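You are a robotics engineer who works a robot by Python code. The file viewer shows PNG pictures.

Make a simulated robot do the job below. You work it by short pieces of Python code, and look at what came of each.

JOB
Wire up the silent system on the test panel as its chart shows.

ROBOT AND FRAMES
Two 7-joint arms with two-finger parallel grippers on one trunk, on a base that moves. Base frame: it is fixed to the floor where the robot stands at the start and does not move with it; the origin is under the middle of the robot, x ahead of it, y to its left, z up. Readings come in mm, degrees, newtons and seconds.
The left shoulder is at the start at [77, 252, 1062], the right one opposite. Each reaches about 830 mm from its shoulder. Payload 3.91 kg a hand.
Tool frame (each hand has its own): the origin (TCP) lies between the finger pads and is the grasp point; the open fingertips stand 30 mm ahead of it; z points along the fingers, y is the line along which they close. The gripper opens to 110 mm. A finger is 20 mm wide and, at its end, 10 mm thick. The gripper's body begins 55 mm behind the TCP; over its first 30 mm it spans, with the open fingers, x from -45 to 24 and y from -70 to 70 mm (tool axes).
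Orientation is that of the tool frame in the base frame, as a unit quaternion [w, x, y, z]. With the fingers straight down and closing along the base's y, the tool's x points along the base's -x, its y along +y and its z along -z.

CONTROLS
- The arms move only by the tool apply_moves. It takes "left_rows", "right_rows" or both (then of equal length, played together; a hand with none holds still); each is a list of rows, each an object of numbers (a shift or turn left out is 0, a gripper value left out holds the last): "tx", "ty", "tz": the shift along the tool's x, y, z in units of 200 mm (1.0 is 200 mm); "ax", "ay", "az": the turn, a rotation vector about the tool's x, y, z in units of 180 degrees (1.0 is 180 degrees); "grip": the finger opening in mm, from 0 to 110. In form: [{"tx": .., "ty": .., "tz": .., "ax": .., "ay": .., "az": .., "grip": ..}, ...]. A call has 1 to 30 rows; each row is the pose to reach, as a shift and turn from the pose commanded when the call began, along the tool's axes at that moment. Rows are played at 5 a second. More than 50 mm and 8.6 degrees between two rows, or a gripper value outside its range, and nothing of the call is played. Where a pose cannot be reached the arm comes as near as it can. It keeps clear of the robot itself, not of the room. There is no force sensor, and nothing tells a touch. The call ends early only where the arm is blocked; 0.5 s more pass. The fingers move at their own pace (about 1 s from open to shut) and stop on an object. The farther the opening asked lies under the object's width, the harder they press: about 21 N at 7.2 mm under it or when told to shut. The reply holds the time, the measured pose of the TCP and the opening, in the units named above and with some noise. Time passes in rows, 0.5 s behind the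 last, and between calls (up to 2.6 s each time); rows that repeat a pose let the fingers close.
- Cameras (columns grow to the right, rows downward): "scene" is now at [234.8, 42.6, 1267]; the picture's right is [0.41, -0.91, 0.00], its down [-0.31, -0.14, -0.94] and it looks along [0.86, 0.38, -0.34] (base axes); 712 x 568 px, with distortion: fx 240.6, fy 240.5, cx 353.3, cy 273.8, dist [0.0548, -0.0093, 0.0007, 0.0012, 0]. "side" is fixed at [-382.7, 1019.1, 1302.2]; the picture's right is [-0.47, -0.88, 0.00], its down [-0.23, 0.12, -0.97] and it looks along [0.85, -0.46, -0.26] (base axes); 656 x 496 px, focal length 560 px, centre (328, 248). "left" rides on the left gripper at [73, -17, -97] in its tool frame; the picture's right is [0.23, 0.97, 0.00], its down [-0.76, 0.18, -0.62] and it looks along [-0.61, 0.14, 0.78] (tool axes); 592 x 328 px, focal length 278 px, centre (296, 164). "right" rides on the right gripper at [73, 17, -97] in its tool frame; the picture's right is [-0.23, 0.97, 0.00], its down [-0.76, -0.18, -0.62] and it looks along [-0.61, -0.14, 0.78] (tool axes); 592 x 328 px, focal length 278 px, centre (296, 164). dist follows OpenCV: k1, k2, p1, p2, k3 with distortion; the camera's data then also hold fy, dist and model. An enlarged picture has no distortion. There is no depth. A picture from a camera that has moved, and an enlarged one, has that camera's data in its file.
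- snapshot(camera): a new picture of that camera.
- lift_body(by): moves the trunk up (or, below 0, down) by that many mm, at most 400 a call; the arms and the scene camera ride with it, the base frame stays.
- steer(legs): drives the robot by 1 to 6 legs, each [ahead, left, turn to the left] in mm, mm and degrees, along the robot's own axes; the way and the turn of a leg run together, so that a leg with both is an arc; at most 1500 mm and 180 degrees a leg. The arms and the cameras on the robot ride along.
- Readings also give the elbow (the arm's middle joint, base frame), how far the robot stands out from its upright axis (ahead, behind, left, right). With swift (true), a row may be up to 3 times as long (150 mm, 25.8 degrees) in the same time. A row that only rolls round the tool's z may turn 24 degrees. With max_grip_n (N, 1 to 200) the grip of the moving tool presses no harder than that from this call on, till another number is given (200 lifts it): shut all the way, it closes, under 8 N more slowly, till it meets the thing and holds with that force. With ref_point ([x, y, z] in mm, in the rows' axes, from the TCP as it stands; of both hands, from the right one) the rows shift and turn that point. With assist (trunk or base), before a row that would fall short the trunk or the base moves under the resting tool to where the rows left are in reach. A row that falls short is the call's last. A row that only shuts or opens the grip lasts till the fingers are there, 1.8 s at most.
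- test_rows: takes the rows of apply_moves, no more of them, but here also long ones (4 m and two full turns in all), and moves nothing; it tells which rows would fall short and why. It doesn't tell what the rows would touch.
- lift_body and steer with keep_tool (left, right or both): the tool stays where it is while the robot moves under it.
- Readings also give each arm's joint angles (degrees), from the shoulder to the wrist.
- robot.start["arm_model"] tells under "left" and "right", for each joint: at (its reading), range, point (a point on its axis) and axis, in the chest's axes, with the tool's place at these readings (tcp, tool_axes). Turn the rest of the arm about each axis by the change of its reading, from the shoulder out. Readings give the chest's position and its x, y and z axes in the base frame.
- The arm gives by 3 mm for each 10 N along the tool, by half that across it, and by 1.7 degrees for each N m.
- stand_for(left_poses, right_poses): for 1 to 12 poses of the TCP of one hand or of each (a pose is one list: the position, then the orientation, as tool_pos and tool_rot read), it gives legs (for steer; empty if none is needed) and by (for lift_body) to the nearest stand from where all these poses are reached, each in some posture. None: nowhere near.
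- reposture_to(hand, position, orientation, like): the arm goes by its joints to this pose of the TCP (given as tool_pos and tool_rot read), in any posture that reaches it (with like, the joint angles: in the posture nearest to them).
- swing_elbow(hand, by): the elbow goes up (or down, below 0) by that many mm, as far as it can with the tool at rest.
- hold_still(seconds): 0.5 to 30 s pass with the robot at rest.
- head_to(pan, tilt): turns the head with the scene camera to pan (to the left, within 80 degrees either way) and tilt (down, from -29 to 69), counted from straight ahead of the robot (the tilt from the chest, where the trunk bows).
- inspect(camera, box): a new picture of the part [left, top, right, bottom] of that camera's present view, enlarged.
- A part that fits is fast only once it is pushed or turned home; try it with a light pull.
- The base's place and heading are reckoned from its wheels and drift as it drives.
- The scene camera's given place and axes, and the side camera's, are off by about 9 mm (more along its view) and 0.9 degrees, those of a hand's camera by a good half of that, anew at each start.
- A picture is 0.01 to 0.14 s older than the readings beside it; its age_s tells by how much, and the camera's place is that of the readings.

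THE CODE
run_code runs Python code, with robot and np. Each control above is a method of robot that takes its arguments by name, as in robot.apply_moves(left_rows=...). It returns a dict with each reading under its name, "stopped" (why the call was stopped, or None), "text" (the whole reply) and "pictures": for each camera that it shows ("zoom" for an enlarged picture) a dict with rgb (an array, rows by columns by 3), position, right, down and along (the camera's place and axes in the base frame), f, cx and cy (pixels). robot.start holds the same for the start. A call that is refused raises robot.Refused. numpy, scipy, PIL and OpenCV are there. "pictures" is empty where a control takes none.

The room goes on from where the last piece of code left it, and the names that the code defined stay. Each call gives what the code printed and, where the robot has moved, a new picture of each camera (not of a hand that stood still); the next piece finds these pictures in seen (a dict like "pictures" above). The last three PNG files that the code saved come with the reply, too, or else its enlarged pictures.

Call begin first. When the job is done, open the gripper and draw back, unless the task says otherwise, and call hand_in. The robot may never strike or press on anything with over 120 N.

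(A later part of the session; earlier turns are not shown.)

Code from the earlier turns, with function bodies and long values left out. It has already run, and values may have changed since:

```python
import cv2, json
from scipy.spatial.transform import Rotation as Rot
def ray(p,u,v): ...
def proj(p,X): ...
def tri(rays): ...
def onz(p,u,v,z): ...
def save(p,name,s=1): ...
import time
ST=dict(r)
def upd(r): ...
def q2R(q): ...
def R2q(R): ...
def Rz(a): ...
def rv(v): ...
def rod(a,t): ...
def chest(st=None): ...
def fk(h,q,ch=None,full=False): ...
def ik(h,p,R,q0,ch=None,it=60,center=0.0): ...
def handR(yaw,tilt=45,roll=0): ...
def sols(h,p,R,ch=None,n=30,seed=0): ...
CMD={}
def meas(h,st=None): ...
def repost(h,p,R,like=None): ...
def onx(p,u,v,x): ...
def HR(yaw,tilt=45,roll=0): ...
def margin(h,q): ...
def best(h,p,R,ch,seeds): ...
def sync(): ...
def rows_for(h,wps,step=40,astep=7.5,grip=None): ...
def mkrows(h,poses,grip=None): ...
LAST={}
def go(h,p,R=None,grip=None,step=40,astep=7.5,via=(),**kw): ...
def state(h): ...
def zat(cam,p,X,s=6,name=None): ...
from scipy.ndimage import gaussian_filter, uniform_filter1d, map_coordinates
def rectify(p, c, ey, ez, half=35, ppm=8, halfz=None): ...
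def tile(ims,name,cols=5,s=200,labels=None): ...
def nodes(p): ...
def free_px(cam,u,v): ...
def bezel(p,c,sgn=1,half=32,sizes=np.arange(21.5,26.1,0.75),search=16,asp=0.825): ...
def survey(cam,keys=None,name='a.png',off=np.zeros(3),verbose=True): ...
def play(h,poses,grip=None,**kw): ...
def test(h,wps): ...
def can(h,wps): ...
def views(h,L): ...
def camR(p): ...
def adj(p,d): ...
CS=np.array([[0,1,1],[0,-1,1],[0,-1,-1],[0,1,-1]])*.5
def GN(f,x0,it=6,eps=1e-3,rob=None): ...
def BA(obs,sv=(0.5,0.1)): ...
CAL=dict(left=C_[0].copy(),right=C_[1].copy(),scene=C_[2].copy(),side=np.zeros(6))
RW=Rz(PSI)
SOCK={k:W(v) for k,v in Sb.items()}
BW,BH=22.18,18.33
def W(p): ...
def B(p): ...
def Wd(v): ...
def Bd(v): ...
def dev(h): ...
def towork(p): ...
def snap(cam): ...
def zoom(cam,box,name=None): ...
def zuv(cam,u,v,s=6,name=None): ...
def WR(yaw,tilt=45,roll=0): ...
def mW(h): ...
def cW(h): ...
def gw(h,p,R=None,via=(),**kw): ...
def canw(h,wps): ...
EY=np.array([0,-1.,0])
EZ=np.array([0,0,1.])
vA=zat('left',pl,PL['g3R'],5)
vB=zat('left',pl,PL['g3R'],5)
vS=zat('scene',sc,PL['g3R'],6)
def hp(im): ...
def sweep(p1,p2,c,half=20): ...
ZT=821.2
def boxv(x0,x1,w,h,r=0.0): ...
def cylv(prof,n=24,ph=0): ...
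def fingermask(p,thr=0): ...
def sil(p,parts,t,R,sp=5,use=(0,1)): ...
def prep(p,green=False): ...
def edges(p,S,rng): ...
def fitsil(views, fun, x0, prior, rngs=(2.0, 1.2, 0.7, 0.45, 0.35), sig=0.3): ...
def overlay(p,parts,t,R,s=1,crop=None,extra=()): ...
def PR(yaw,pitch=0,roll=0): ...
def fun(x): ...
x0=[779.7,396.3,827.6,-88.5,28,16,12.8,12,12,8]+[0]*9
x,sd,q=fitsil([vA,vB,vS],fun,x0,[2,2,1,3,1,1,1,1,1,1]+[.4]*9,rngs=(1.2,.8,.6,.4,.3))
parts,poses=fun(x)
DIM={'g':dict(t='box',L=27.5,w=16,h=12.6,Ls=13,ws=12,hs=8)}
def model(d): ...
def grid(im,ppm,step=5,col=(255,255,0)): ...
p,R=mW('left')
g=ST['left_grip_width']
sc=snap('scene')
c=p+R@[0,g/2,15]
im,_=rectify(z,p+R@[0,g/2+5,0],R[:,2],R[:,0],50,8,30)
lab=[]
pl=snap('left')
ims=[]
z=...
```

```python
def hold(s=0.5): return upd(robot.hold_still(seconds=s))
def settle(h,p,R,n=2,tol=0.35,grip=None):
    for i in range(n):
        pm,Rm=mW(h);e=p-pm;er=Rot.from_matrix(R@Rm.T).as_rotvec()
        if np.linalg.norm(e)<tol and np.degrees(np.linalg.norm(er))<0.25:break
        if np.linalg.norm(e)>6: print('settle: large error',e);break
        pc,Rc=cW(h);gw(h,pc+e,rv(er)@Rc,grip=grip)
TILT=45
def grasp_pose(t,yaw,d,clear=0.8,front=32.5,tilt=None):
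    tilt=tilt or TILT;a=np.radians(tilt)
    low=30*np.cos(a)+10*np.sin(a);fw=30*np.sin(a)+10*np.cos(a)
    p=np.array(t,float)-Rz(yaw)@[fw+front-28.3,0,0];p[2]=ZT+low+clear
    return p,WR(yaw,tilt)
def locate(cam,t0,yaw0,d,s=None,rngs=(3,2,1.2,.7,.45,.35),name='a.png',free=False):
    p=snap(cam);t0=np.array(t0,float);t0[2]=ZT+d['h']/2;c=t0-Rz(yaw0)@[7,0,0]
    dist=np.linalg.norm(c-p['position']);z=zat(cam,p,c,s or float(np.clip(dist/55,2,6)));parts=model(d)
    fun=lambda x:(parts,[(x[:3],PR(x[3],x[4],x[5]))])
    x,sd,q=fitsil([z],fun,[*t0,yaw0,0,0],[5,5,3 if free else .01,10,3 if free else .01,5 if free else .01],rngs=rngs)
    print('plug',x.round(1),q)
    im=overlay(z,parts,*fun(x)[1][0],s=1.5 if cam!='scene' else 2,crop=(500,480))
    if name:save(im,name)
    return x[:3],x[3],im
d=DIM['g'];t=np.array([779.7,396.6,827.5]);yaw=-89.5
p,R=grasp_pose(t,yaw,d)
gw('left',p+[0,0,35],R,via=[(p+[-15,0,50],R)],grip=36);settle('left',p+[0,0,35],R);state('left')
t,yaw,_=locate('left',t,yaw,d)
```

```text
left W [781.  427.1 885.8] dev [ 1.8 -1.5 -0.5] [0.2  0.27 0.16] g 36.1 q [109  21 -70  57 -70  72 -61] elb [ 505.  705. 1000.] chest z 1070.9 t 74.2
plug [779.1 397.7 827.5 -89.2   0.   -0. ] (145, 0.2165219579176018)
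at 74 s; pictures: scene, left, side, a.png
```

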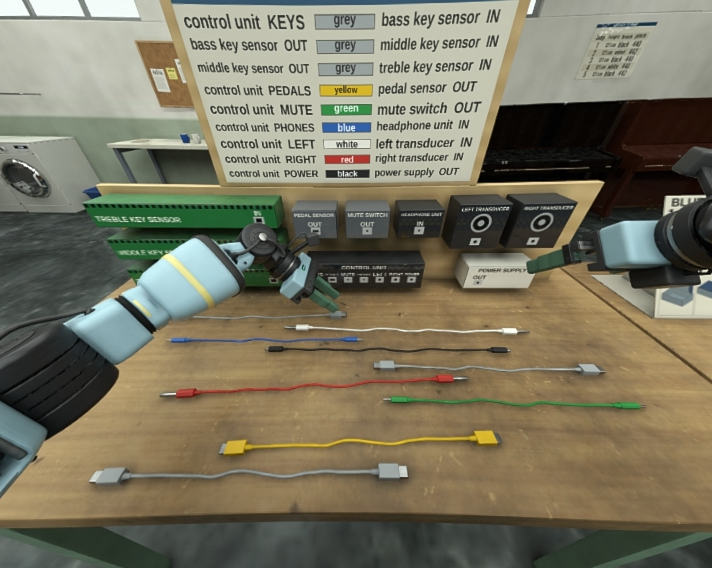

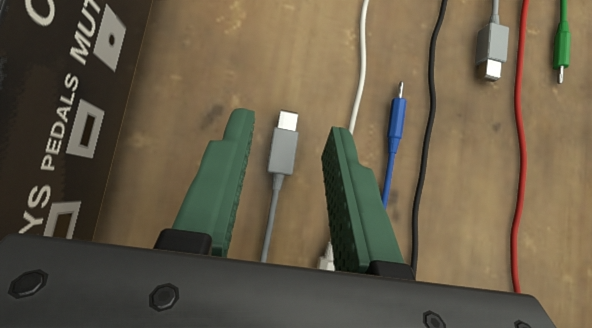

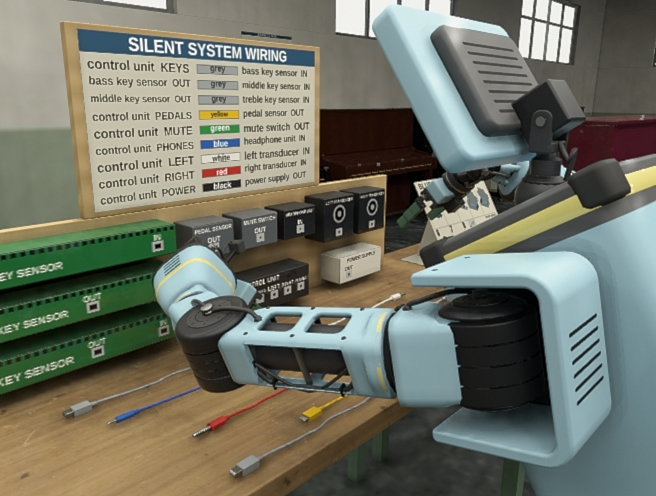

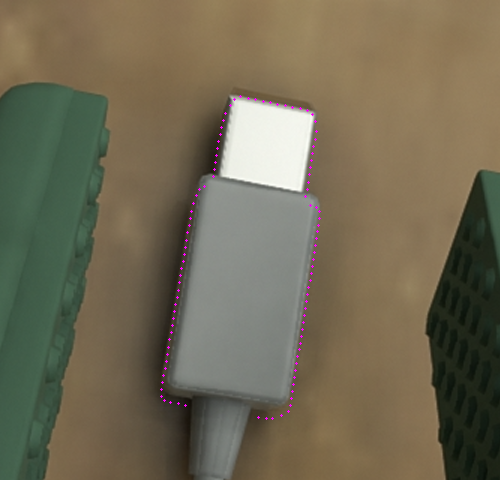

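```python
def model(d):
    boot=cylv([(-d['L']+1,3.6),(-d['L']-10,2.5)],12)
    if d['t']=='box':
        return [boxv(-d['L'],0,d['w'],d['h'],1.0),boxv(-1.5,d['Ls']-d.get('ch',1.8),d['ws'],d['hs'],0.5),boot]
    r=d['ws']/2
    return [cylv([(-d['L'],d['w']/2-.4),(-d['L']+.5,d['w']/2),(-.5,d['w']/2),(0,d['w']/2-.4)],d.get('n',24),d.get('ph',0)),cylv([(-1,r),(d['Ls']-d.get('ch',1),r),(d['Ls'],r*.55)],16),boot]
DIM['g'].update(ws=11.6,hs=8)
def show():
    pm,Rm=mW('left');pc,Rc=cW('left');tt,yy,_=locate('left',[779.7,396.6,827.5],-89.5,d,rngs=(1.5,1,.6,.4),free=True)
    print('   cmd',pc,'meas',pm,'dev',pm-pc,dev('left')[1],'chest',ST['chest position'][2],ST['left_joint angles'])
show();hold(1);show();hold(2);show()
for dd in ([-1,0,0],[-1,0,0],[-1,0,0],[1,0,0],[1,0,0],[0,0,-1],[0,0,-1],[0,0,1],[0,0,1]):
    gw('left',cW('left')[0]+dd);print(dd);show()
```

```text
plug [778.7 395.5 825.2 -89.1   0.5  -4. ] (159, 0.047809187716094076)
   cmd [779.11 428.64 886.25] meas [780.95 427.11 885.8 ] dev [ 1.84 -1.53 -0.45] [0.2  0.27 0.16] chest 1070.9 [109.4, 21.2, -70.0, 57.3, -70.2, 71.8, -60.7]
plug [778.9 395.5 825.5 -89.2   0.9  -2.7] (160, 0.026254679655790952)
   cmd [779.11 428.64 886.25] meas [781.11 427.59 885.4 ] dev [ 2.   -1.05 -0.85] [0.2  0.27 0.16] chest 1070.9 [109.4, 21.2, -70.0, 57.2, -70.2, 71.8, -60.7]
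plug [778.7 395.4 825.2 -89.    0.8  -3.9] (159, 0.04564028636709782)
   cmd [779.11 428.64 886.25] meas [781.08 427.49 885.5 ] dev [ 1.97 -1.15 -0.75] [0.2  0.27 0.16] chest 1070.9 [109.4, 21.2, -70.0, 57.2, -70.2, 71.8, -60.7]
[-1, 0, 0]
plug [778.4 395.3 825.2 -89.1   0.6  -2.8] (160, 0.021602712589238866)
   cmd [778.11 428.64 886.25] meas [778.26 427.89 885.7 ] dev [ 0.15 -0.74 -0.55] [0.2  0.27 0.16] chest 1070.9 [109.3, 21.4, -70.0, 57.7, -70.3, 71.7, -60.5]
[-1, 0, 0]
plug [779.3 395.5 825.9 -89.2   1.   -2.3] (160, 0.03286249088998698)
   cmd [777.11 428.64 886.25] meas [778.14 427.51 885.  ] dev [ 1.03 -1.12 -1.25] [0.2  0.27 0.16] chest 1070.9 [109.3, 21.7, -70.1, 58.1, -70.3, 71.6, -60.3]
[-1, 0, 0]
plug [779.7 396.  825.3 -89.1   1.   -1.7] (160, 0.014995541216784494)
   cmd [776.11 428.64 886.25] meas [776.59 426.97 886.3 ] dev [ 0.48 -1.67  0.05] [ 0.22  0.35 -0.05] chest 1070.9 [109.2, 21.9, -70.1, 58.8, -70.4, 71.4, -59.9]
[1, 0, 0]
plug [779.6 395.8 825.2 -89.1   0.8  -3.4] (158, 0.02656945070078202)
   cmd [777.11 428.64 886.25] meas [777.22 427.29 886.4 ] dev [ 0.11 -1.35  0.15] [0.29 0.33 0.13] chest 1070.9 [109.2, 21.7, -70.1, 58.4, -70.3, 71.5, -60.1]
[1, 0, 0]
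plug [779.7 396.  825.4 -89.1   0.7  -3.6] (159, 0.023187408691773142)
   cmd [778.11 428.64 886.25] meas [778.52 427.71 885.3 ] dev [ 0.41 -0.93 -0.95] [0.29 0.33 0.13] chest 1070.9 [109.3, 21.5, -70.0, 57.9, -70.3, 71.7, -60.4]
[0, 0, -1]
plug [779.3 395.6 825.5 -89.1   0.7  -3.3] (159, 0.020609156484070853)
   cmd [778.11 428.64 885.25] meas [779.49 428.12 884.4 ] dev [ 1.38 -0.52 -0.85] [0.29 0.33 0.13] chest 1070.9 [109.2, 21.5, -70.0, 57.9, -70.3, 71.6, -60.4]
[0, 0, -1]
plug [778.8 395.4 826.6 -89.1   0.7  -3.8] (160, 0.02751408053758624)
   cmd [778.11 428.64 884.25] meas [777.5  428.15 883.7 ] dev [-0.61 -0.49 -0.55] [0.29 0.33 0.13] chest 1070.9 [109.1, 21.5, -70.1, 57.8, -70.3, 71.6, -60.5]
[0, 0, 1]
plug [778.2 395.5 826.3 -89.1   0.5  -2.4] (160, 0.024919792850983426)
   cmd [778.11 428.64 885.25] meas [779.05 428.69 884.4 ] dev [ 0.94  0.05 -0.85] [0.29 0.33 0.13] chest 1070.9 [109.2, 21.5, -70.0, 57.8, -70.3, 71.6, -60.5]
[0, 0, 1]
plug [779.2 395.4 825.7 -89.    0.8  -3.5] (159, 0.04367391724427666)
   cmd [778.11 428.64 886.25] meas [779.34 427.96 884.4 ] dev [ 1.23 -0.68 -1.85] [0.11 0.33 0.06] chest 1070.9 [109.3, 21.5, -70.0, 57.9, -70.3, 71.7, -60.4]
at 81 s; pictures: scene, side, a.png
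```

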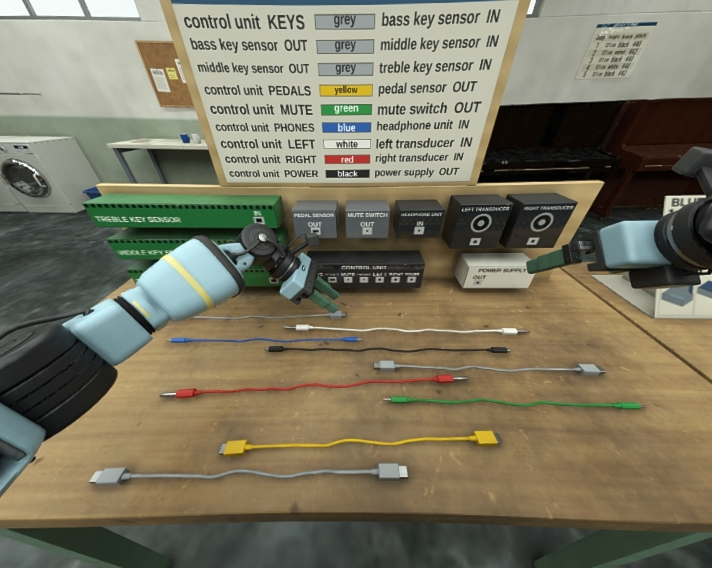

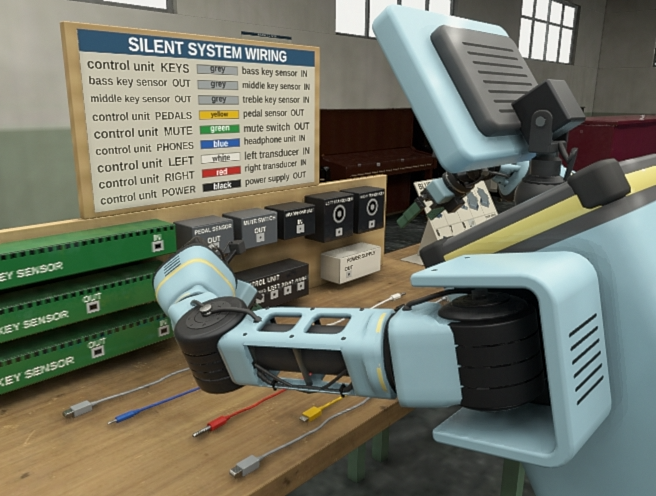

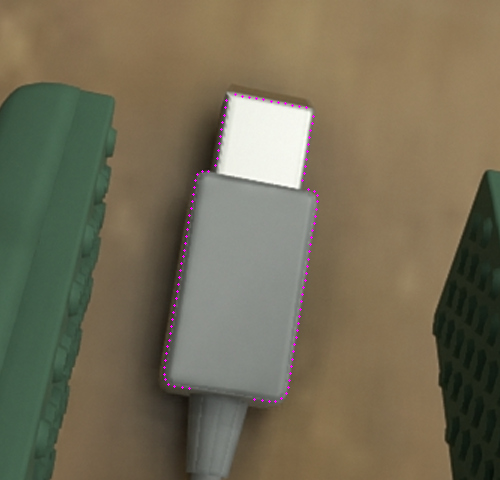

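```python
def trim(h,k=0.5):
    p,R=meas(h);pc,Rc=CMD[h]
    if np.linalg.norm(p-pc)<4: CMD[h]=(pc+k*(p-pc),rv(k*Rot.from_matrix(R@Rc.T).as_rotvec())@Rc)
CMD['left']=(CMD['left'][0]+Bd([0.7,-0.85,-0.7]),rv(np.radians(Bd([.22,.3,.12])))@CMD['left'][1])
def grip(h,g,n=2,**kw): return play(h,[CMD[h]]*n,grip=g,**kw)
t=np.array([779.2,396.0,827.5]);yaw=-89.1
p,R=grasp_pose(t,yaw,d,clear=1.0)
gw('left',p+[0,0,8],R,grip=30,step=15);state('left')
gw('left',p,R,step=4);state('left');print(p)
grip('left',0,3);state('left')
def rel(h,t,Rp):
    p,R=cW(h);return R.T@(t-p),R.T@Rp
INH={'left':rel('left',t,PR(yaw))}
gw('left',p+[-5,0,45],R,step=15);state('left')
def plugw(h,m=False):
    p,R=mW(h) if m else cW(h);return p+R@INH[h][0],R@INH[h][1]
tt,RR=plugw('left');ims=[]
for cam,s in(('left',3),('scene',6)):
    pp=snap(cam);z=zat(cam,pp,tt,s);ims.append(overlay(z,model(d),*plugw('left',True),s=1.5 if cam!='scene' else 3,crop=(500,480)))
tile(ims,'a.png',2,500)
```

```text
left W [777.9 429.1 857.9] dev [-0.8  0.6 -0.6] [-0.32 -0.16 -0.3 ] g 30.0 q [107  22 -70  57 -71  70 -63] elb [501. 707. 984.] chest z 1070.9 t 82.1
left W [778.2 429.1 848.9] dev [-0.5  0.6 -1.6] [-0.22 -0.22 -0.2 ] g 30.0 q [106  21 -70  57 -71  69 -64] elb [501. 708. 981.] chest z 1070.9 t 83.0
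[778.69 428.48 850.48]
left W [779.9 429.8 850.4] dev [ 1.2  1.3 -0.1] [-0.22 -0.22 -0.2 ] g 15.2 q [106  21 -70  57 -71  69 -64] elb [501. 704. 979.] chest z 1070.9 t 83.9
left W [773.6 428.4 896.4] dev [-0.1 -0.1  0.9] [-0.22 -0.22 -0.2 ] g 15.2 q [110  23 -71  61 -69  71 -59] elb [ 504.  714. 1005.] chest z 1072.4 t 85.2
at 85 s; pictures: scene, left, side, a.png
```

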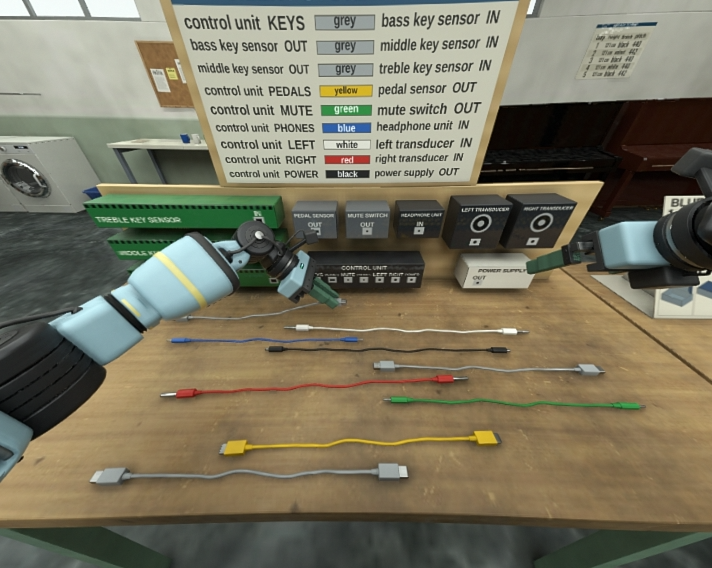

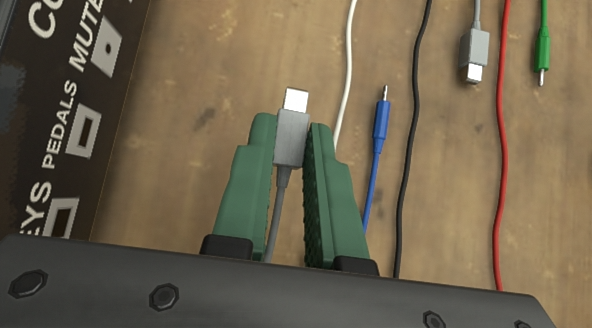

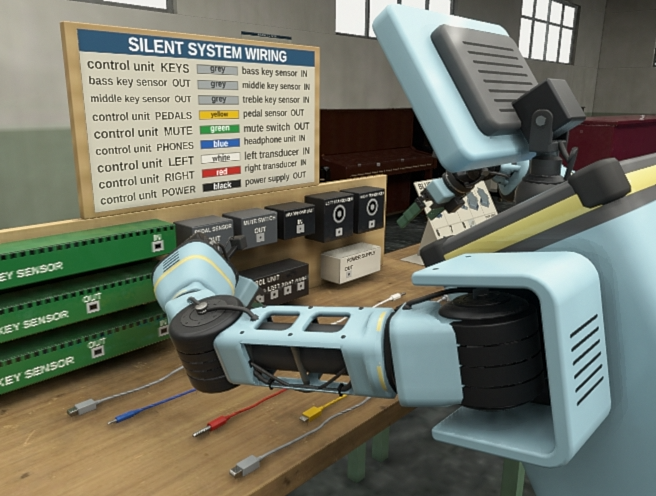

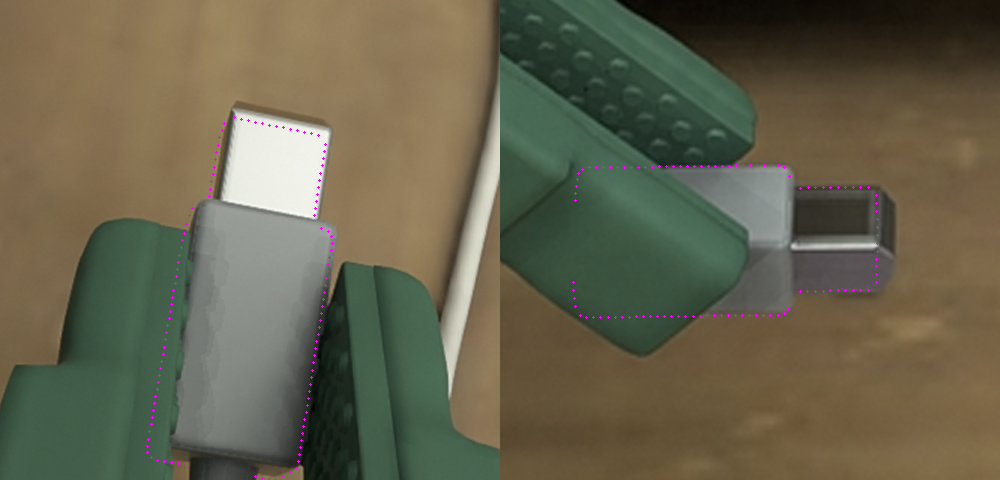

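```python
def tcp_for(h,t,Rp):
    R=Rp@INH[h][1].T;return np.array(t,float)-R@INH[h][0],R
def pre(h,k,gap,d,roll=0): return tcp_for(h,SOCK[k]-[d['Ls']+gap,0,0],PR(0,0,roll))
w1=tcp_for('left',[770,440,885],PR(-45));w2=tcp_for('left',[795,465,880],PR(0));w3=pre('left','KEYS',15,d)
if canw('left',[w1,w2,w3]):
    gw('left',*w2,via=[w1],step=20,astep=5);gw('left',*w3,step=10);state('left')
pl=snap('left');z=zat('left',pl,SOCK['KEYS']-[12,0,0],3)
def bezpts(k): 
    c=SOCK[k]+CS*[0,BW,BH];return np.concatenate([np.linspace(c[i],c[(i+1)%4],8) for i in range(4)])
save(overlay(z,model(d),*plugw('left',True),s=1.5,extra=[(bezpts('KEYS'),(0,255,255))]),'a.png')
```

```text
left W [806.8 465.  894.6] dev [ 0.3 -0.2  0.2] [-0.36 -0.18 -0.34] g 15.2 q [ 113   25  -83   88 -139   72   67] elb [ 505.  725. 1017.] chest z 1075.5 t 90.7
at 91 s; pictures: scene, left, side, a.png
```

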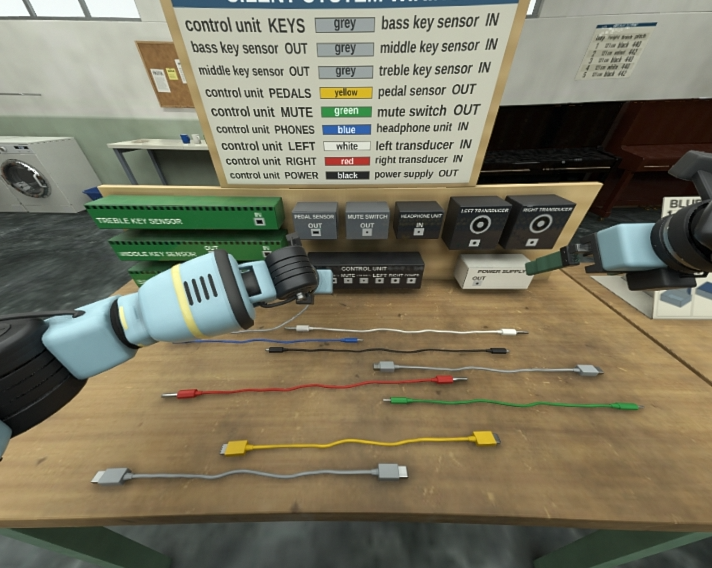

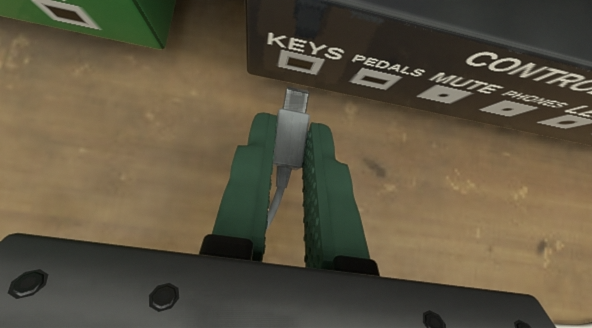

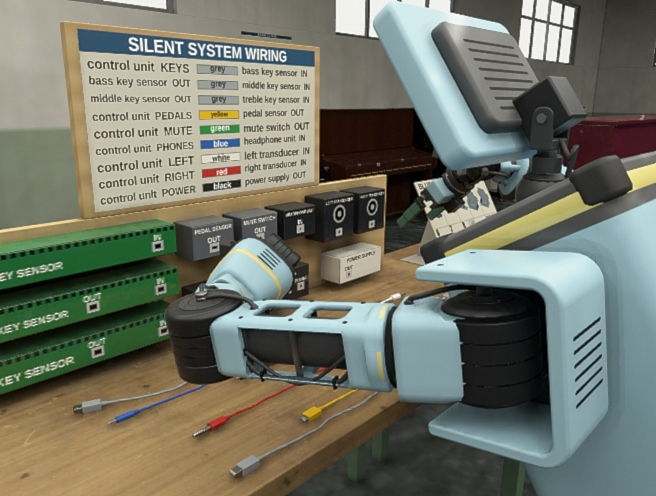

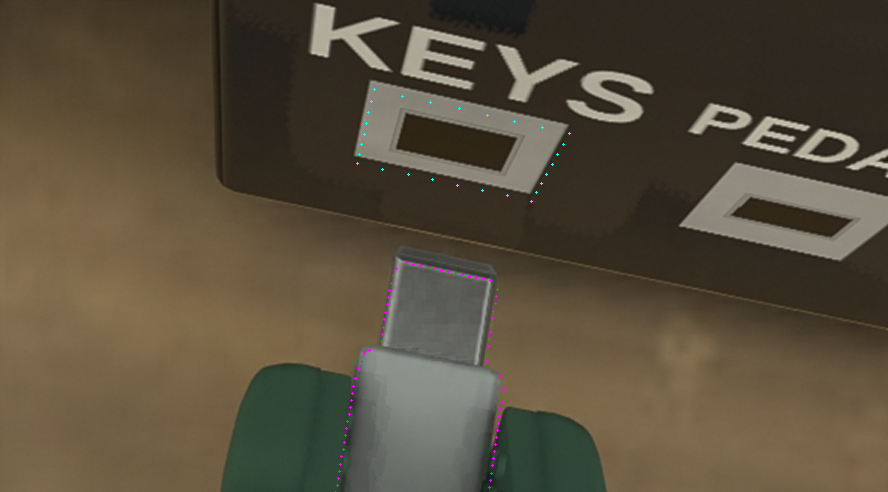

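```python
CAMT={}
for h,sy in(('left',-1),('right',1)):
    Rc=np.c_[[-sy*0.227,0.974,0],[-0.761,-sy*0.177,-0.624],[-0.608,-sy*0.142,0.781]];Rc=Rot.from_matrix(Rc).as_matrix()
    CAMT[h]=(np.array([73,sy*17,-97.])+Rc@CAL[h][:3],Rc@rv(np.radians(CAL[h][3:])))
print(CAMT['left'][0],CAMT['right'][0])
def chW():
    c,R=chest();return W(c),RW.T@R
def handpts(p,R,g=0):
    V=[[x,s*(g/2+y),z] for x in(-10,10) for s in(-1,1) for y,z in((10,30),(16,0))]+[[x,y,z] for x in(-45,24) for y in(-70,70) for z in(-55,-85)]+[[-65,y,z] for y in(-35,35) for z in(-85,-150)]+[[x,y,z] for x,z in((95,-85),(60,-115),(95,-125)) for y in(-42,42)]
    V+=[[55*np.cos(a),55*np.sin(a),z] for a in np.arange(8)*np.pi/4 for z in(-150,-230)]
    return np.array(V,float)@R.T+p
def obs_cands(h,X,side,D=(230,),els=(20,28),azs=(48,58),xmax=795,zmin=40,top=6):
    out=[];ch=chW();q0=np.array(ST[h+'_joint angles'])
    for dd in D:
      for el in els:
        for az in azs:
            dr=Rz(side*az)@[np.cos(np.radians(el)),0,-np.sin(np.radians(el))];cpos=X-dd*dr
            for dy in(-15,0,15):
              for tilt in(65,72,80,88):
                for roll in(-20,0,20):
                    R=WR(side*az+dy,tilt,roll);c=(R@CAMT[h][1]).T@dr;u=296+277.5*c[0]/c[2];v=164+277.5*c[1]/c[2]
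                    if not(130<u<460 and 35<v<80):continue
                    p=cpos-R@CAMT[h][0];V=handpts(p,R)
                    if V[:,0].max()>xmax or V[:,2].min()<ZT+zmin:continue
                    q,ep,er=ik(h,p,R,q0,ch,it=25,center=0.3)
                    if ep>1 or er>.5:continue
                    e=fk(h,q,ch,True)[2][3]
                    if e[2]<940:continue
                    out.append((min(margin(h,q),25)+min(q[5],30)*.5-el*.5+az*.1-dd*.03,p,R,q,(dd,el,az,side*az+dy,tilt,roll,round(u),round(v))))
    out.sort(key=lambda t:-t[0]);return out[:top]
t0=time.time()
C=obs_cands('right',SOCK['KEYS']-[12,0,0],1,D=(230,280))
for c in C:print(round(c[0],1),c[1],c[3].round(0),c[4])
print(time.time()-t0)
```

```text
[ 74.35 -13.25 -87.55] [  73.93   21.43 -101.74]
14.6 [752.1  341.02 912.39] [  96.   34.  -74.   94. -104.   12.   -8.] (280, 28, 58, 58, 80, 0, 317, 56)
-3.8 [708.37 363.98 937.43] [ 124.   32. -113.   93. -123.  -24.   51.] (280, 28, 58, 73, 88, 20, 444, 44)
-4.5 [729.03 345.38 912.39] [ 130.   30. -122.   89. -128.  -25.   40.] (280, 28, 58, 73, 80, 0, 389, 44)
0.0924680233001709
at 91 s; pictures: none, as the robot has not moved
```

```python
def obs_cands(h,X,side,D=(250,300),els=(16,22,28),azs=(45,55),xmax=790,zmin=45,top=6,lat=150):
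    out=[];ch=chW();q0=np.array(ST[h+'_joint angles'])
    for dd in D:
      for el in els:
        for az in azs:
            dr=Rz(side*az)@[np.cos(np.radians(el)),0,-np.sin(np.radians(el))];cpos=X-dd*dr
            for dy in(-50,-40,-30,-20):
              for tilt in(55,62,69,76,83):
                for roll in(-30,-15,0,15,30):
                    R=WR(side*(az+dy),tilt,roll);c=(R@CAMT[h][1]).T@dr;u=296+277.5*c[0]/c[2];v=164+277.5*c[1]/c[2]
                    if not(60<u<532 and 40<v<170) or (200<u<390 and v>80):continue
                    p=cpos-R@CAMT[h][0];V=handpts(p,R)
                    if V[:,0].max()>xmax or V[:,2].min()<ZT+zmin or (side*(X[1]-V[:,1])).min()<lat-40:continue
                    q,ep,er=ik(h,p,R,q0,ch,it=25,center=0.3)
                    if ep>1 or er>.5:continue
                    e=fk(h,q,ch,True)[2][3]
                    if e[2]<960:continue
                    out.append((min(margin(h,q),22)+min(q[5],30)*.5-el*.7+az*.15-dd*.03-abs(roll)*.05,p,R,q,(dd,el,az,side*(az+dy),tilt,roll,round(u),round(v))))
    out.sort(key=lambda t:-t[0]);return out[:top]
C=obs_cands('right',SOCK['KEYS']-[12,0,0],1)
for c in C:print(round(c[0],1),c[1],c[3].round(0),c[4])
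c=C[0]
if canw('right',[(c[1]+[-30,-30,40],c[2]),(c[1],c[2])]):
    gw('right',c[1],c[2],via=[(c[1]+[-30,-30,40],c[2])],grip=0);state('right');state('left')
pr=snap('right');z=zat('right',pr,SOCK['KEYS']-[18,0,0],5)
save(overlay(z,model(d),*plugw('left',True),s=1.5,extra=[(bezpts('KEYS'),(0,255,255))]),'a.png')
```

```text
-3.3 [750.76 283.22 899.21] [ 101.   32.  -77.  108. -162.   66.   68.] (300, 28, 55, 15, 62, 0, 106, 42)
right W [749.9 283.2 899.9] dev [-0.9 -0.   0.7] [0.19 0.34 0.06] g 0.0 q [ 108   33  -86  108 -160   64   75] elb [482. -49. 993.] chest z 1075.2 t 93.0
left W [807.2 464.8 894.4] dev [ 0.7 -0.4  0. ] [-0.36 -0.18 -0.34] g 15.2 q [ 113   25  -83   88 -139   72   68] elb [ 502.  725. 1019.] chest z 1075.2 t 93.0
at 93 s; pictures: scene, right, side, a.png
```

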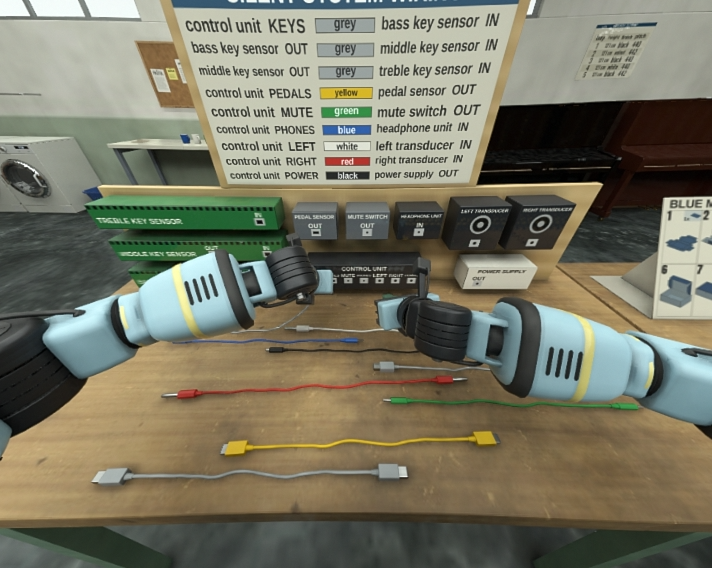

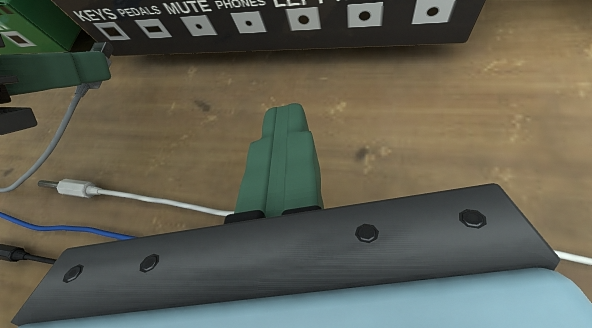

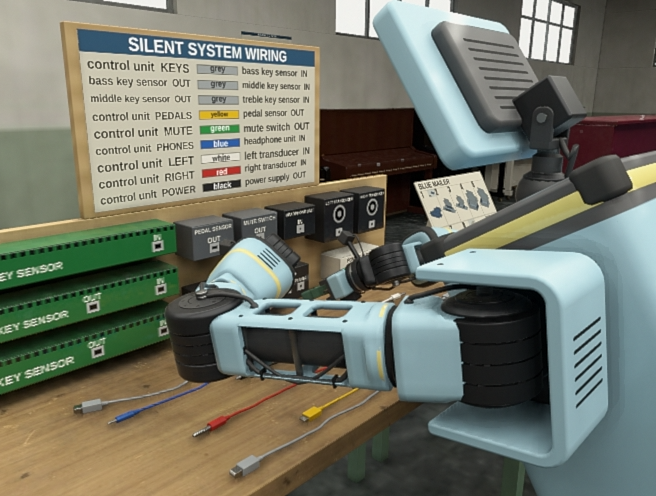

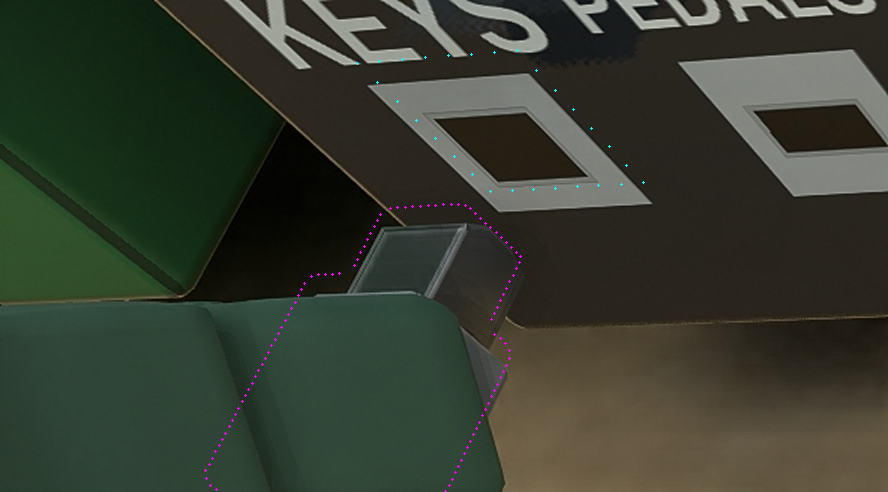

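```python
import inspect as _ins
def bezel(p,c,sgn=1,half=24,sizes=(21.4,22.2,23.0),search=8,asp=0.826):
    ppm=8;im,back=rectify(p,c,EY,EZ,half,ppm)
    g=im.astype(float).min(2)*sgn
    gx=gaussian_filter(g,2.5,order=(0,1));gy=gaussian_filter(g,2.5,order=(1,0))
    sq=lambda a:np.sign(a)*np.sqrt(np.abs(a))
    best=(-1e9,);N=g.shape[0]
    ax=uniform_filter1d(sq(gaussian_filter(gx,2)),int(17*ppm),axis=0);ay=uniform_filter1d(sq(gaussian_filter(gy,2)),int(20*ppm),axis=1)
    for s in sizes:
        k=int(s*ppm/2);kz=int(s*asp*ppm/2);c0=N//2;m=min(int(search*ppm),c0-k-1);sl=lambda d:slice(c0-m+d,c0+m+d)
        E=np.stack([ax[sl(0),sl(-k)],-ax[sl(0),sl(k)],ay[sl(-kz),sl(0)],-ay[sl(kz),sl(0)]])
        S=E.mean(0)+E.min(0);j,i=np.unravel_index(S.argmax(),S.shape)
        if S[j,i]>best[0]:best=(S[j,i],i+c0-m,j+c0-m,k,kz)
    _,ci,cj,k,kz=best;lines=[];rms=[]
    gx=gaussian_filter(g,1.5,order=(0,1));gy=gaussian_filter(g,1.5,order=(1,0))
    for G,sg,a0,b0,kk in((gx,1,ci-k,cj,kz),(gx,-1,ci+k,cj,kz),(gy.T,1,cj-kz,ci,k),(gy.T,-1,cj+kz,ci,k)):
        T=np.arange(b0-kk+12,b0+kk-12,4);P=[]
        lo=max(a0-8,1);hi=min(a0+9,N-1)
        for t in T:
            v=sg*G[t,:];i=lo+v[lo:hi].argmax();d=v[i-1]-2*v[i]+v[i+1]
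            P.append(i+(np.clip(0.5*(v[i-1]-v[i+1])/d,-1,1) if d<0 else 0))
        P=np.array(P);w=np.ones(len(T))
        for _ in range(8):
            co=np.polyfit(T,P,1,w=w);e=P-np.polyval(co,T);w=1/np.sqrt(1+(e/0.7)**2)**1.5
        lines.append(co);rms.append(np.percentile(np.abs(e),75)/ppm)
    cs=[]
    for a,b in((0,2),(1,2),(1,3),(0,3)):
        la,lb=lines[a],lines[b];j=(lb[0]*la[1]+lb[1])/(1-la[0]*lb[0]);cs.append((la[0]*j+la[1],j))
    X=np.array([back(i,j) for i,j in cs])
    wd=np.linalg.norm(X[0]-X[1]+X[3]-X[2])/2;ht=np.linalg.norm(X[0]-X[3]+X[1]-X[2])/2
    ok=max(rms)<0.14 and abs(wd*.826-ht)<0.8 and best[0]>2.0
    return dict(uv=proj(p,X),X=X,score=best[0],rms=max(rms),ok=ok,im=im)
def adjw(p,x):
    q={k:v for k,v in p.items()};R=rv(np.radians(x[3:6]));q['position']=p['position']+x[:3]
    for k in('right','down','along'):q[k]=R@p[k]
    return q
def getbez(cam,p,keys,nmax=5,search=8):
    obs=[]
    for k in keys:
        c=SOCK[k];u,v=proj(p,c);dd=(c-p['position'])@p['along']
        if dd<30 or not free_px(cam,u,v):continue
        z=zuv(cam,u,v,float(np.clip(dd/50,2,6)));b=bezel(z,c,-1 if k=='PSU' else 1,half=16+search,search=search)
        if b['ok']:obs.append((k,z,b['uv']))
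        if len(obs)>=nmax:break
    return obs
def regcam(cam,near,nmax=4,verbose=True):
    p=snap(cam);keys=sorted(SOCK,key=lambda k:np.linalg.norm(SOCK[k]-near))[:9];obs=getbez(cam,p,keys,nmax)
    if not obs: print(cam,'no bezel');return p,np.zeros(6)
    def f(x):
        r=[((proj(adjw(z,x),SOCK[k]+CS*[0,BW,BH])-uv)*np.linalg.norm(SOCK[k]-z['position'])/z['f']).ravel()/0.07 for k,z,uv in obs]
        return np.r_[np.concatenate(r),x/[2,2,2,.15,.15,.15]]
    x,sd=GN(f,np.zeros(6),rob=2);e=f(x)[:-6]*.07
    if verbose:print(cam,'reg',[o[0] for o in obs],x.round(2),'rms %.2f'%np.sqrt(np.mean(e**2)))
    return adjw(p,x),x
def zreg(cam,p,x,X,s): return adjw(zat(cam,p,X,s),x)
def ypr(R):
    a=Rot.from_matrix(R).as_euler('ZYX',degrees=True);return np.array([a[0],-a[1],a[2]])
k='KEYS'
pl,xl=regcam('left',SOCK[k]);pr,xr=regcam('right',SOCK[k])
t,Rp=plugw('left',True)
zl=zreg('left',pl,xl,t+[3,0,0],3);zr=zreg('right',pr,xr,t+[10,0,0],6)
parts=model(d);fun=lambda x:(parts,[(x[:3],PR(*x[3:6]))]*2)
print(t,ypr(Rp))
x,sd,q=fitsil([zl,zr],fun,[*t,*ypr(Rp)],[2,2,2,1.5,2,1.5],rngs=(2,1.3,.8,.5,.35));print(x,sd,q,x[:3]-SOCK[k])
tile([overlay(z,parts,x[:3],PR(*x[3:6]),s=1.5,extra=[(bezpts(k),(0,255,255))]) for z in(zl,zr)],'a.png',1,888)
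```

```text
left reg ['KEYS', 'PEDALS', 'MUTE', 'PHONES'] [-0.77 -0.26 -0.99 -0.06 -0.1  -0.09] rms 0.04
right reg ['KEYS', 'PEDALS', 'MUTE', 'BIN'] [ 1.62  0.78  2.03 -0.11  0.02 -0.  ] rms 0.07
[839.74 464.46 871.52] [-0.34  0.18 -0.36]
[838.84 464.55 872.36  -1.58  -1.39  -2.7 ] [0.07 0.05 0.08 0.4  0.57 0.65] (109, 0.056053730934227795) [-28.16  -0.69   0.94]
at 93 s; pictures: a.png
```

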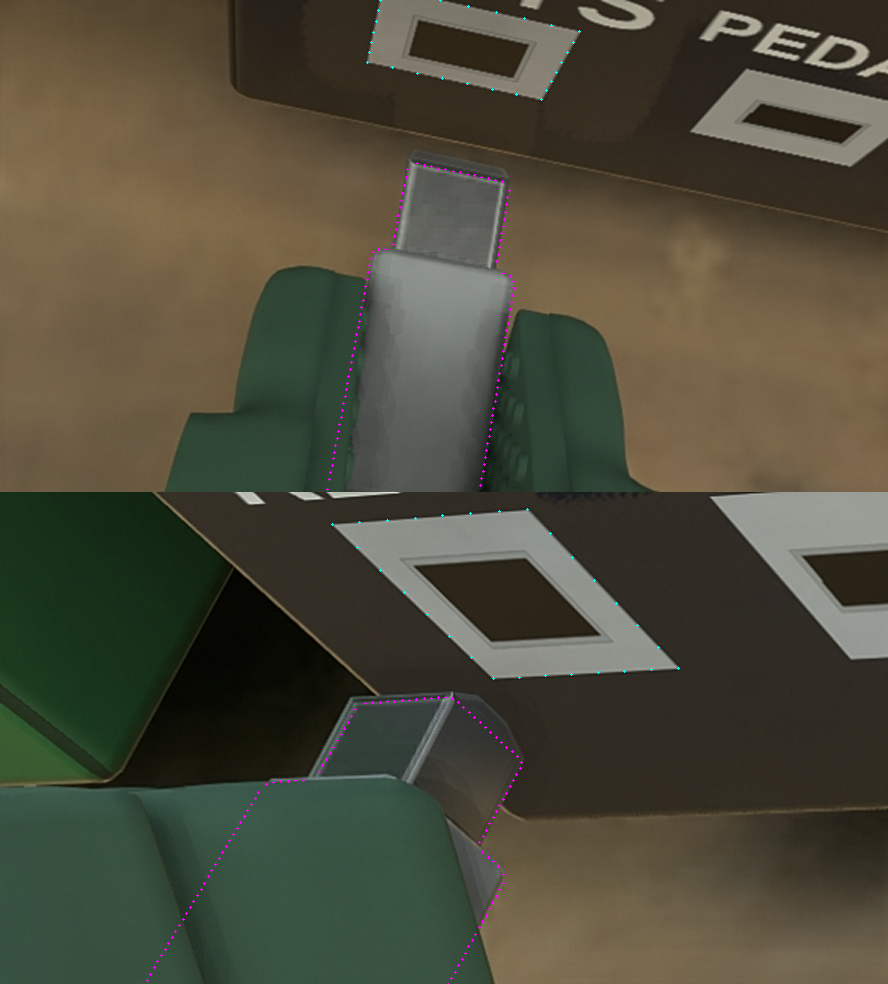

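```python
DIM['g'].update(ws=12,hs=8.2,ch=1.6)
def other(h): return 'right' if h=='left' else 'left'
def measure(h,k,d,cams=None,name='a.png',pri=(2,2,2,.4,1.5,.4),rngs=(2,1.3,.8,.5,.35),show=True,t0=None):
    cams=cams or [h,other(h)];t,Rp=plugw(h);Z=[];parts=model(d)
    for c in cams:
        p,x=regcam(c,SOCK[k],verbose=False)
        if c==h: t,Rp=plugw(h,True);t=t+x[:3]
        dd=np.linalg.norm(t-p['position']);Z.append(zreg(c,p,x,(t+SOCK[k])/2-[5,0,0],float(np.clip(dd/48,2.5,6))))
    if t0 is not None:t=np.array(t0,float)
    fun=lambda x:(parts,[(x[:3],PR(*x[3:6]))]*len(Z))
    x,sd,q=fitsil(Z,fun,[*t,*ypr(Rp)],pri,rngs=rngs);R=PR(*x[3:6]);tip=x[:3]+R[:,0]*d['Ls']
    print('front-sock',(x[:3]-SOCK[k]).round(2),'ypr',x[3:6].round(1),'tip-sock',(tip-SOCK[k]).round(2),'| start',(t-SOCK[k]).round(2),q)
    if name:
        ims=[]
        for z in Z:
            kk=z['f']/np.linalg.norm(t-z['position'])
            ims.append(overlay(z,parts,x[:3],R,s=8.5/kk if z['rgb'].shape[0]<400 else 7/kk,crop=(480,480),extra=[(bezpts(k),(0,255,255))]))
        tile(ims,name,len(ims),480)
    LAST['Z']=Z
    return x[:3],R
def shift(h,v,**kw): return gw(h,cW(h)[0]+np.array(v,float),**kw)
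t,Rp=measure('left','KEYS',d,name=None)
tip=t+Rp[:,0]*d['Ls'];shift('left',SOCK['KEYS']-[4,0,0]-tip,step=5);hold()
t,Rp=measure('left','KEYS',d)
```

```text
front-sock [-28.31  -0.62   1.06] ypr [-1.1  0.  -1.7] tip-sock [-15.31  -0.86   1.07] | start [-28.04  -1.04  -0.88] (118, 0.15285107450219032)
front-sock [-16.87   0.11   0.82] ypr [-0.9  1.  -1.7] tip-sock [-3.87 -0.09  1.04] | start [-16.28  -0.56  -1.2 ] (122, 0.1483239480482419)
at 94 s; pictures: scene, left, side, a.png
```

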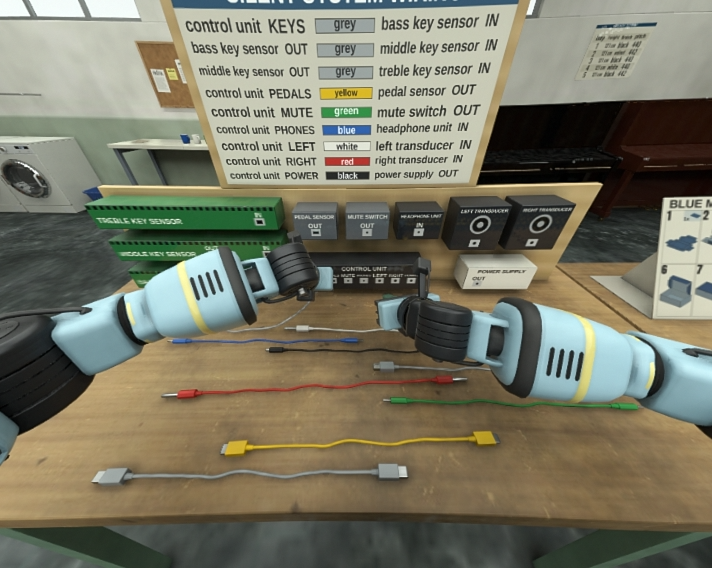

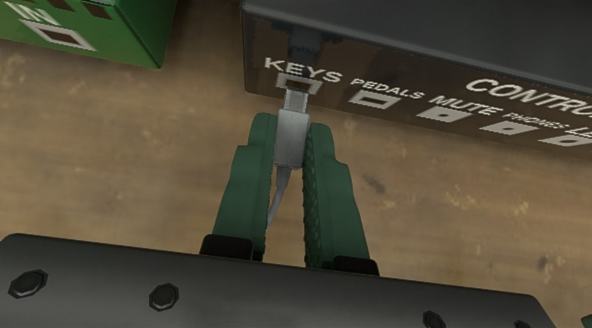

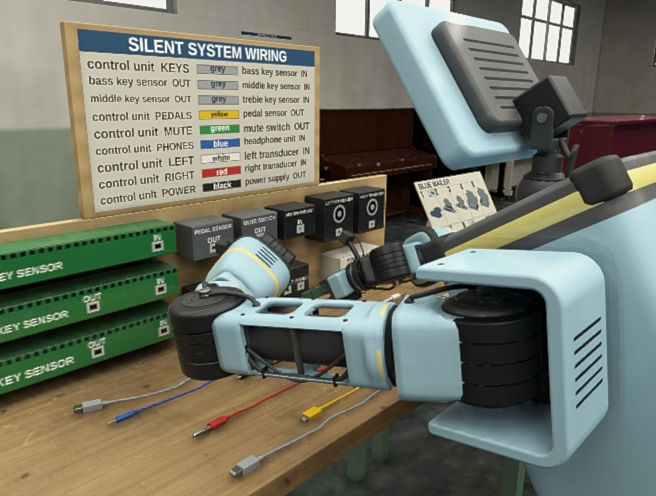

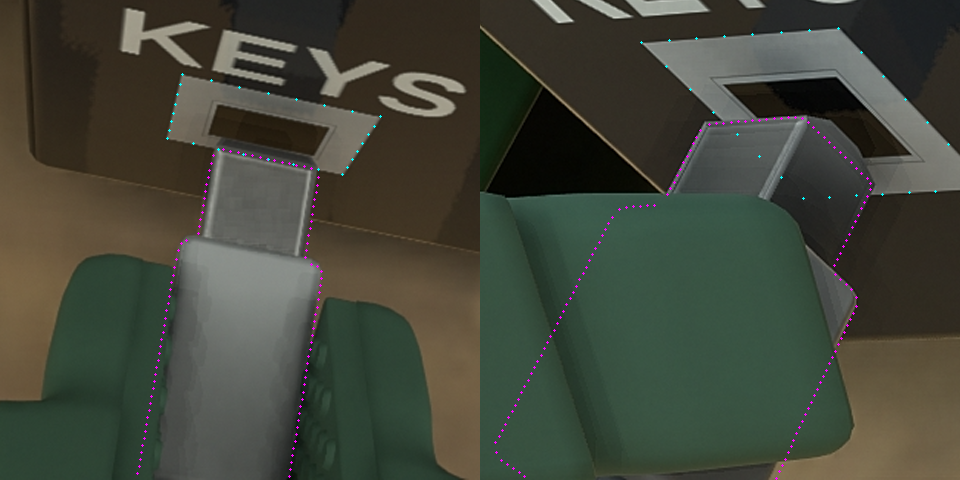

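```python
shift('left',[1,0.1,-1.0]);hold()
t,Rp=measure('left','KEYS',d);state('left')
```

```text
front-sock [-15.44   0.24  -0.72] ypr [-1.  -0.1 -0.8] tip-sock [-2.45  0.03 -0.74] | start [-15.46  -0.31  -2.42] (122, 0.06439876447892545)
left W [819.4 465.1 892.4] dev [ 0.6 -1.1  0.1] [-0.36 -0.18 -0.34] g 15.2 q [ 113   24  -83   84 -139   70   66] elb [ 503.  716. 1020.] chest z 1075.2 t 95.4
at 95 s; pictures: scene, side, a.png
```

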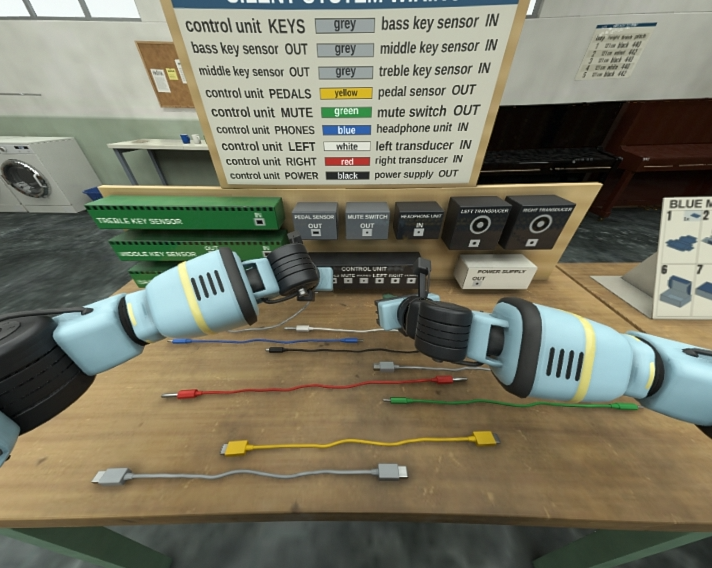

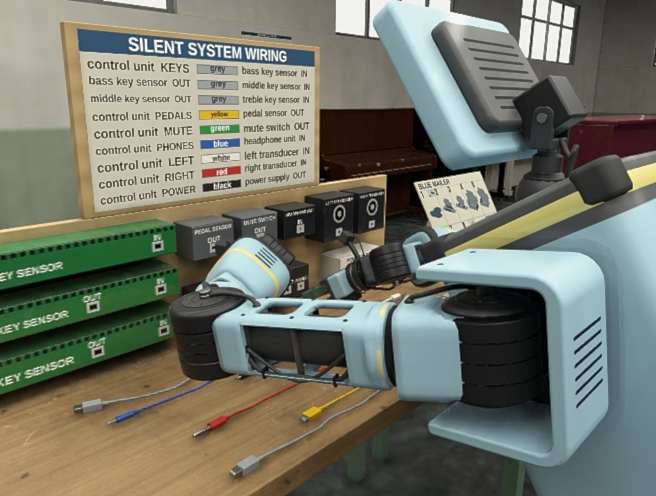

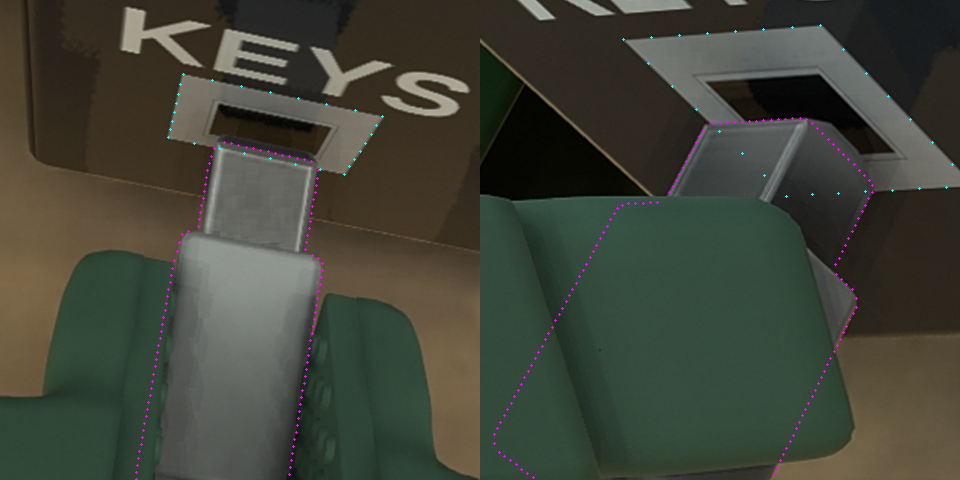

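```python
def truep(h,k,excl=True):
    p,x=regcam(h,SOCK[k],verbose=False,nmax=3)
    Rc=camR(p);R=Rc@CAMT[h][1].T
    return p['position']-R@CAMT[h][0],R
def lag(h,k):
    p,R=truep(h,k);pc,Rc=cW(h);return p-pc,np.degrees(Rot.from_matrix(R@Rc.T).as_rotvec())
l0=lag('left','KEYS');print(l0)
shift('left',[0,0,0.5])
for s in(4,4,4):
    shift('left',[s,0,0],step=2);l=lag('left','KEYS');print(s,l[0]-l0[0],l[1]-l0[1],dev('left')[0],ST['left_grip_width'])
    if l[0][0]-l0[0][0]<-2.5:break
t,Rp=measure('left','KEYS',d)
```

```text
(array([0.14, 0.09, 0.62]), array([-0.18, -0.28, -0.18]))
4 [-0.16  0.38  0.26] [-0.03  0.03  0.03] [-0.25 -0.06  0.57] 15.2
4 [-2.07 -0.04  0.36] [ 0.03  0.13 -0.02] [-2.47 -0.44 -0.13] 15.2
4 [-2.75 -0.33  0.42] [ 0.02  0.26 -0.  ] [-3.09 -0.71  0.27] 15.2
front-sock [-7.54 -0.34 -1.09] ypr [ 0.2 -4.5 -3.4] tip-sock [ 5.42 -0.3  -2.11] | start [-8.53  0.05 -0.48] (97, 0.13380590141468907)
at 98 s; pictures: scene, left, side, a.png
```

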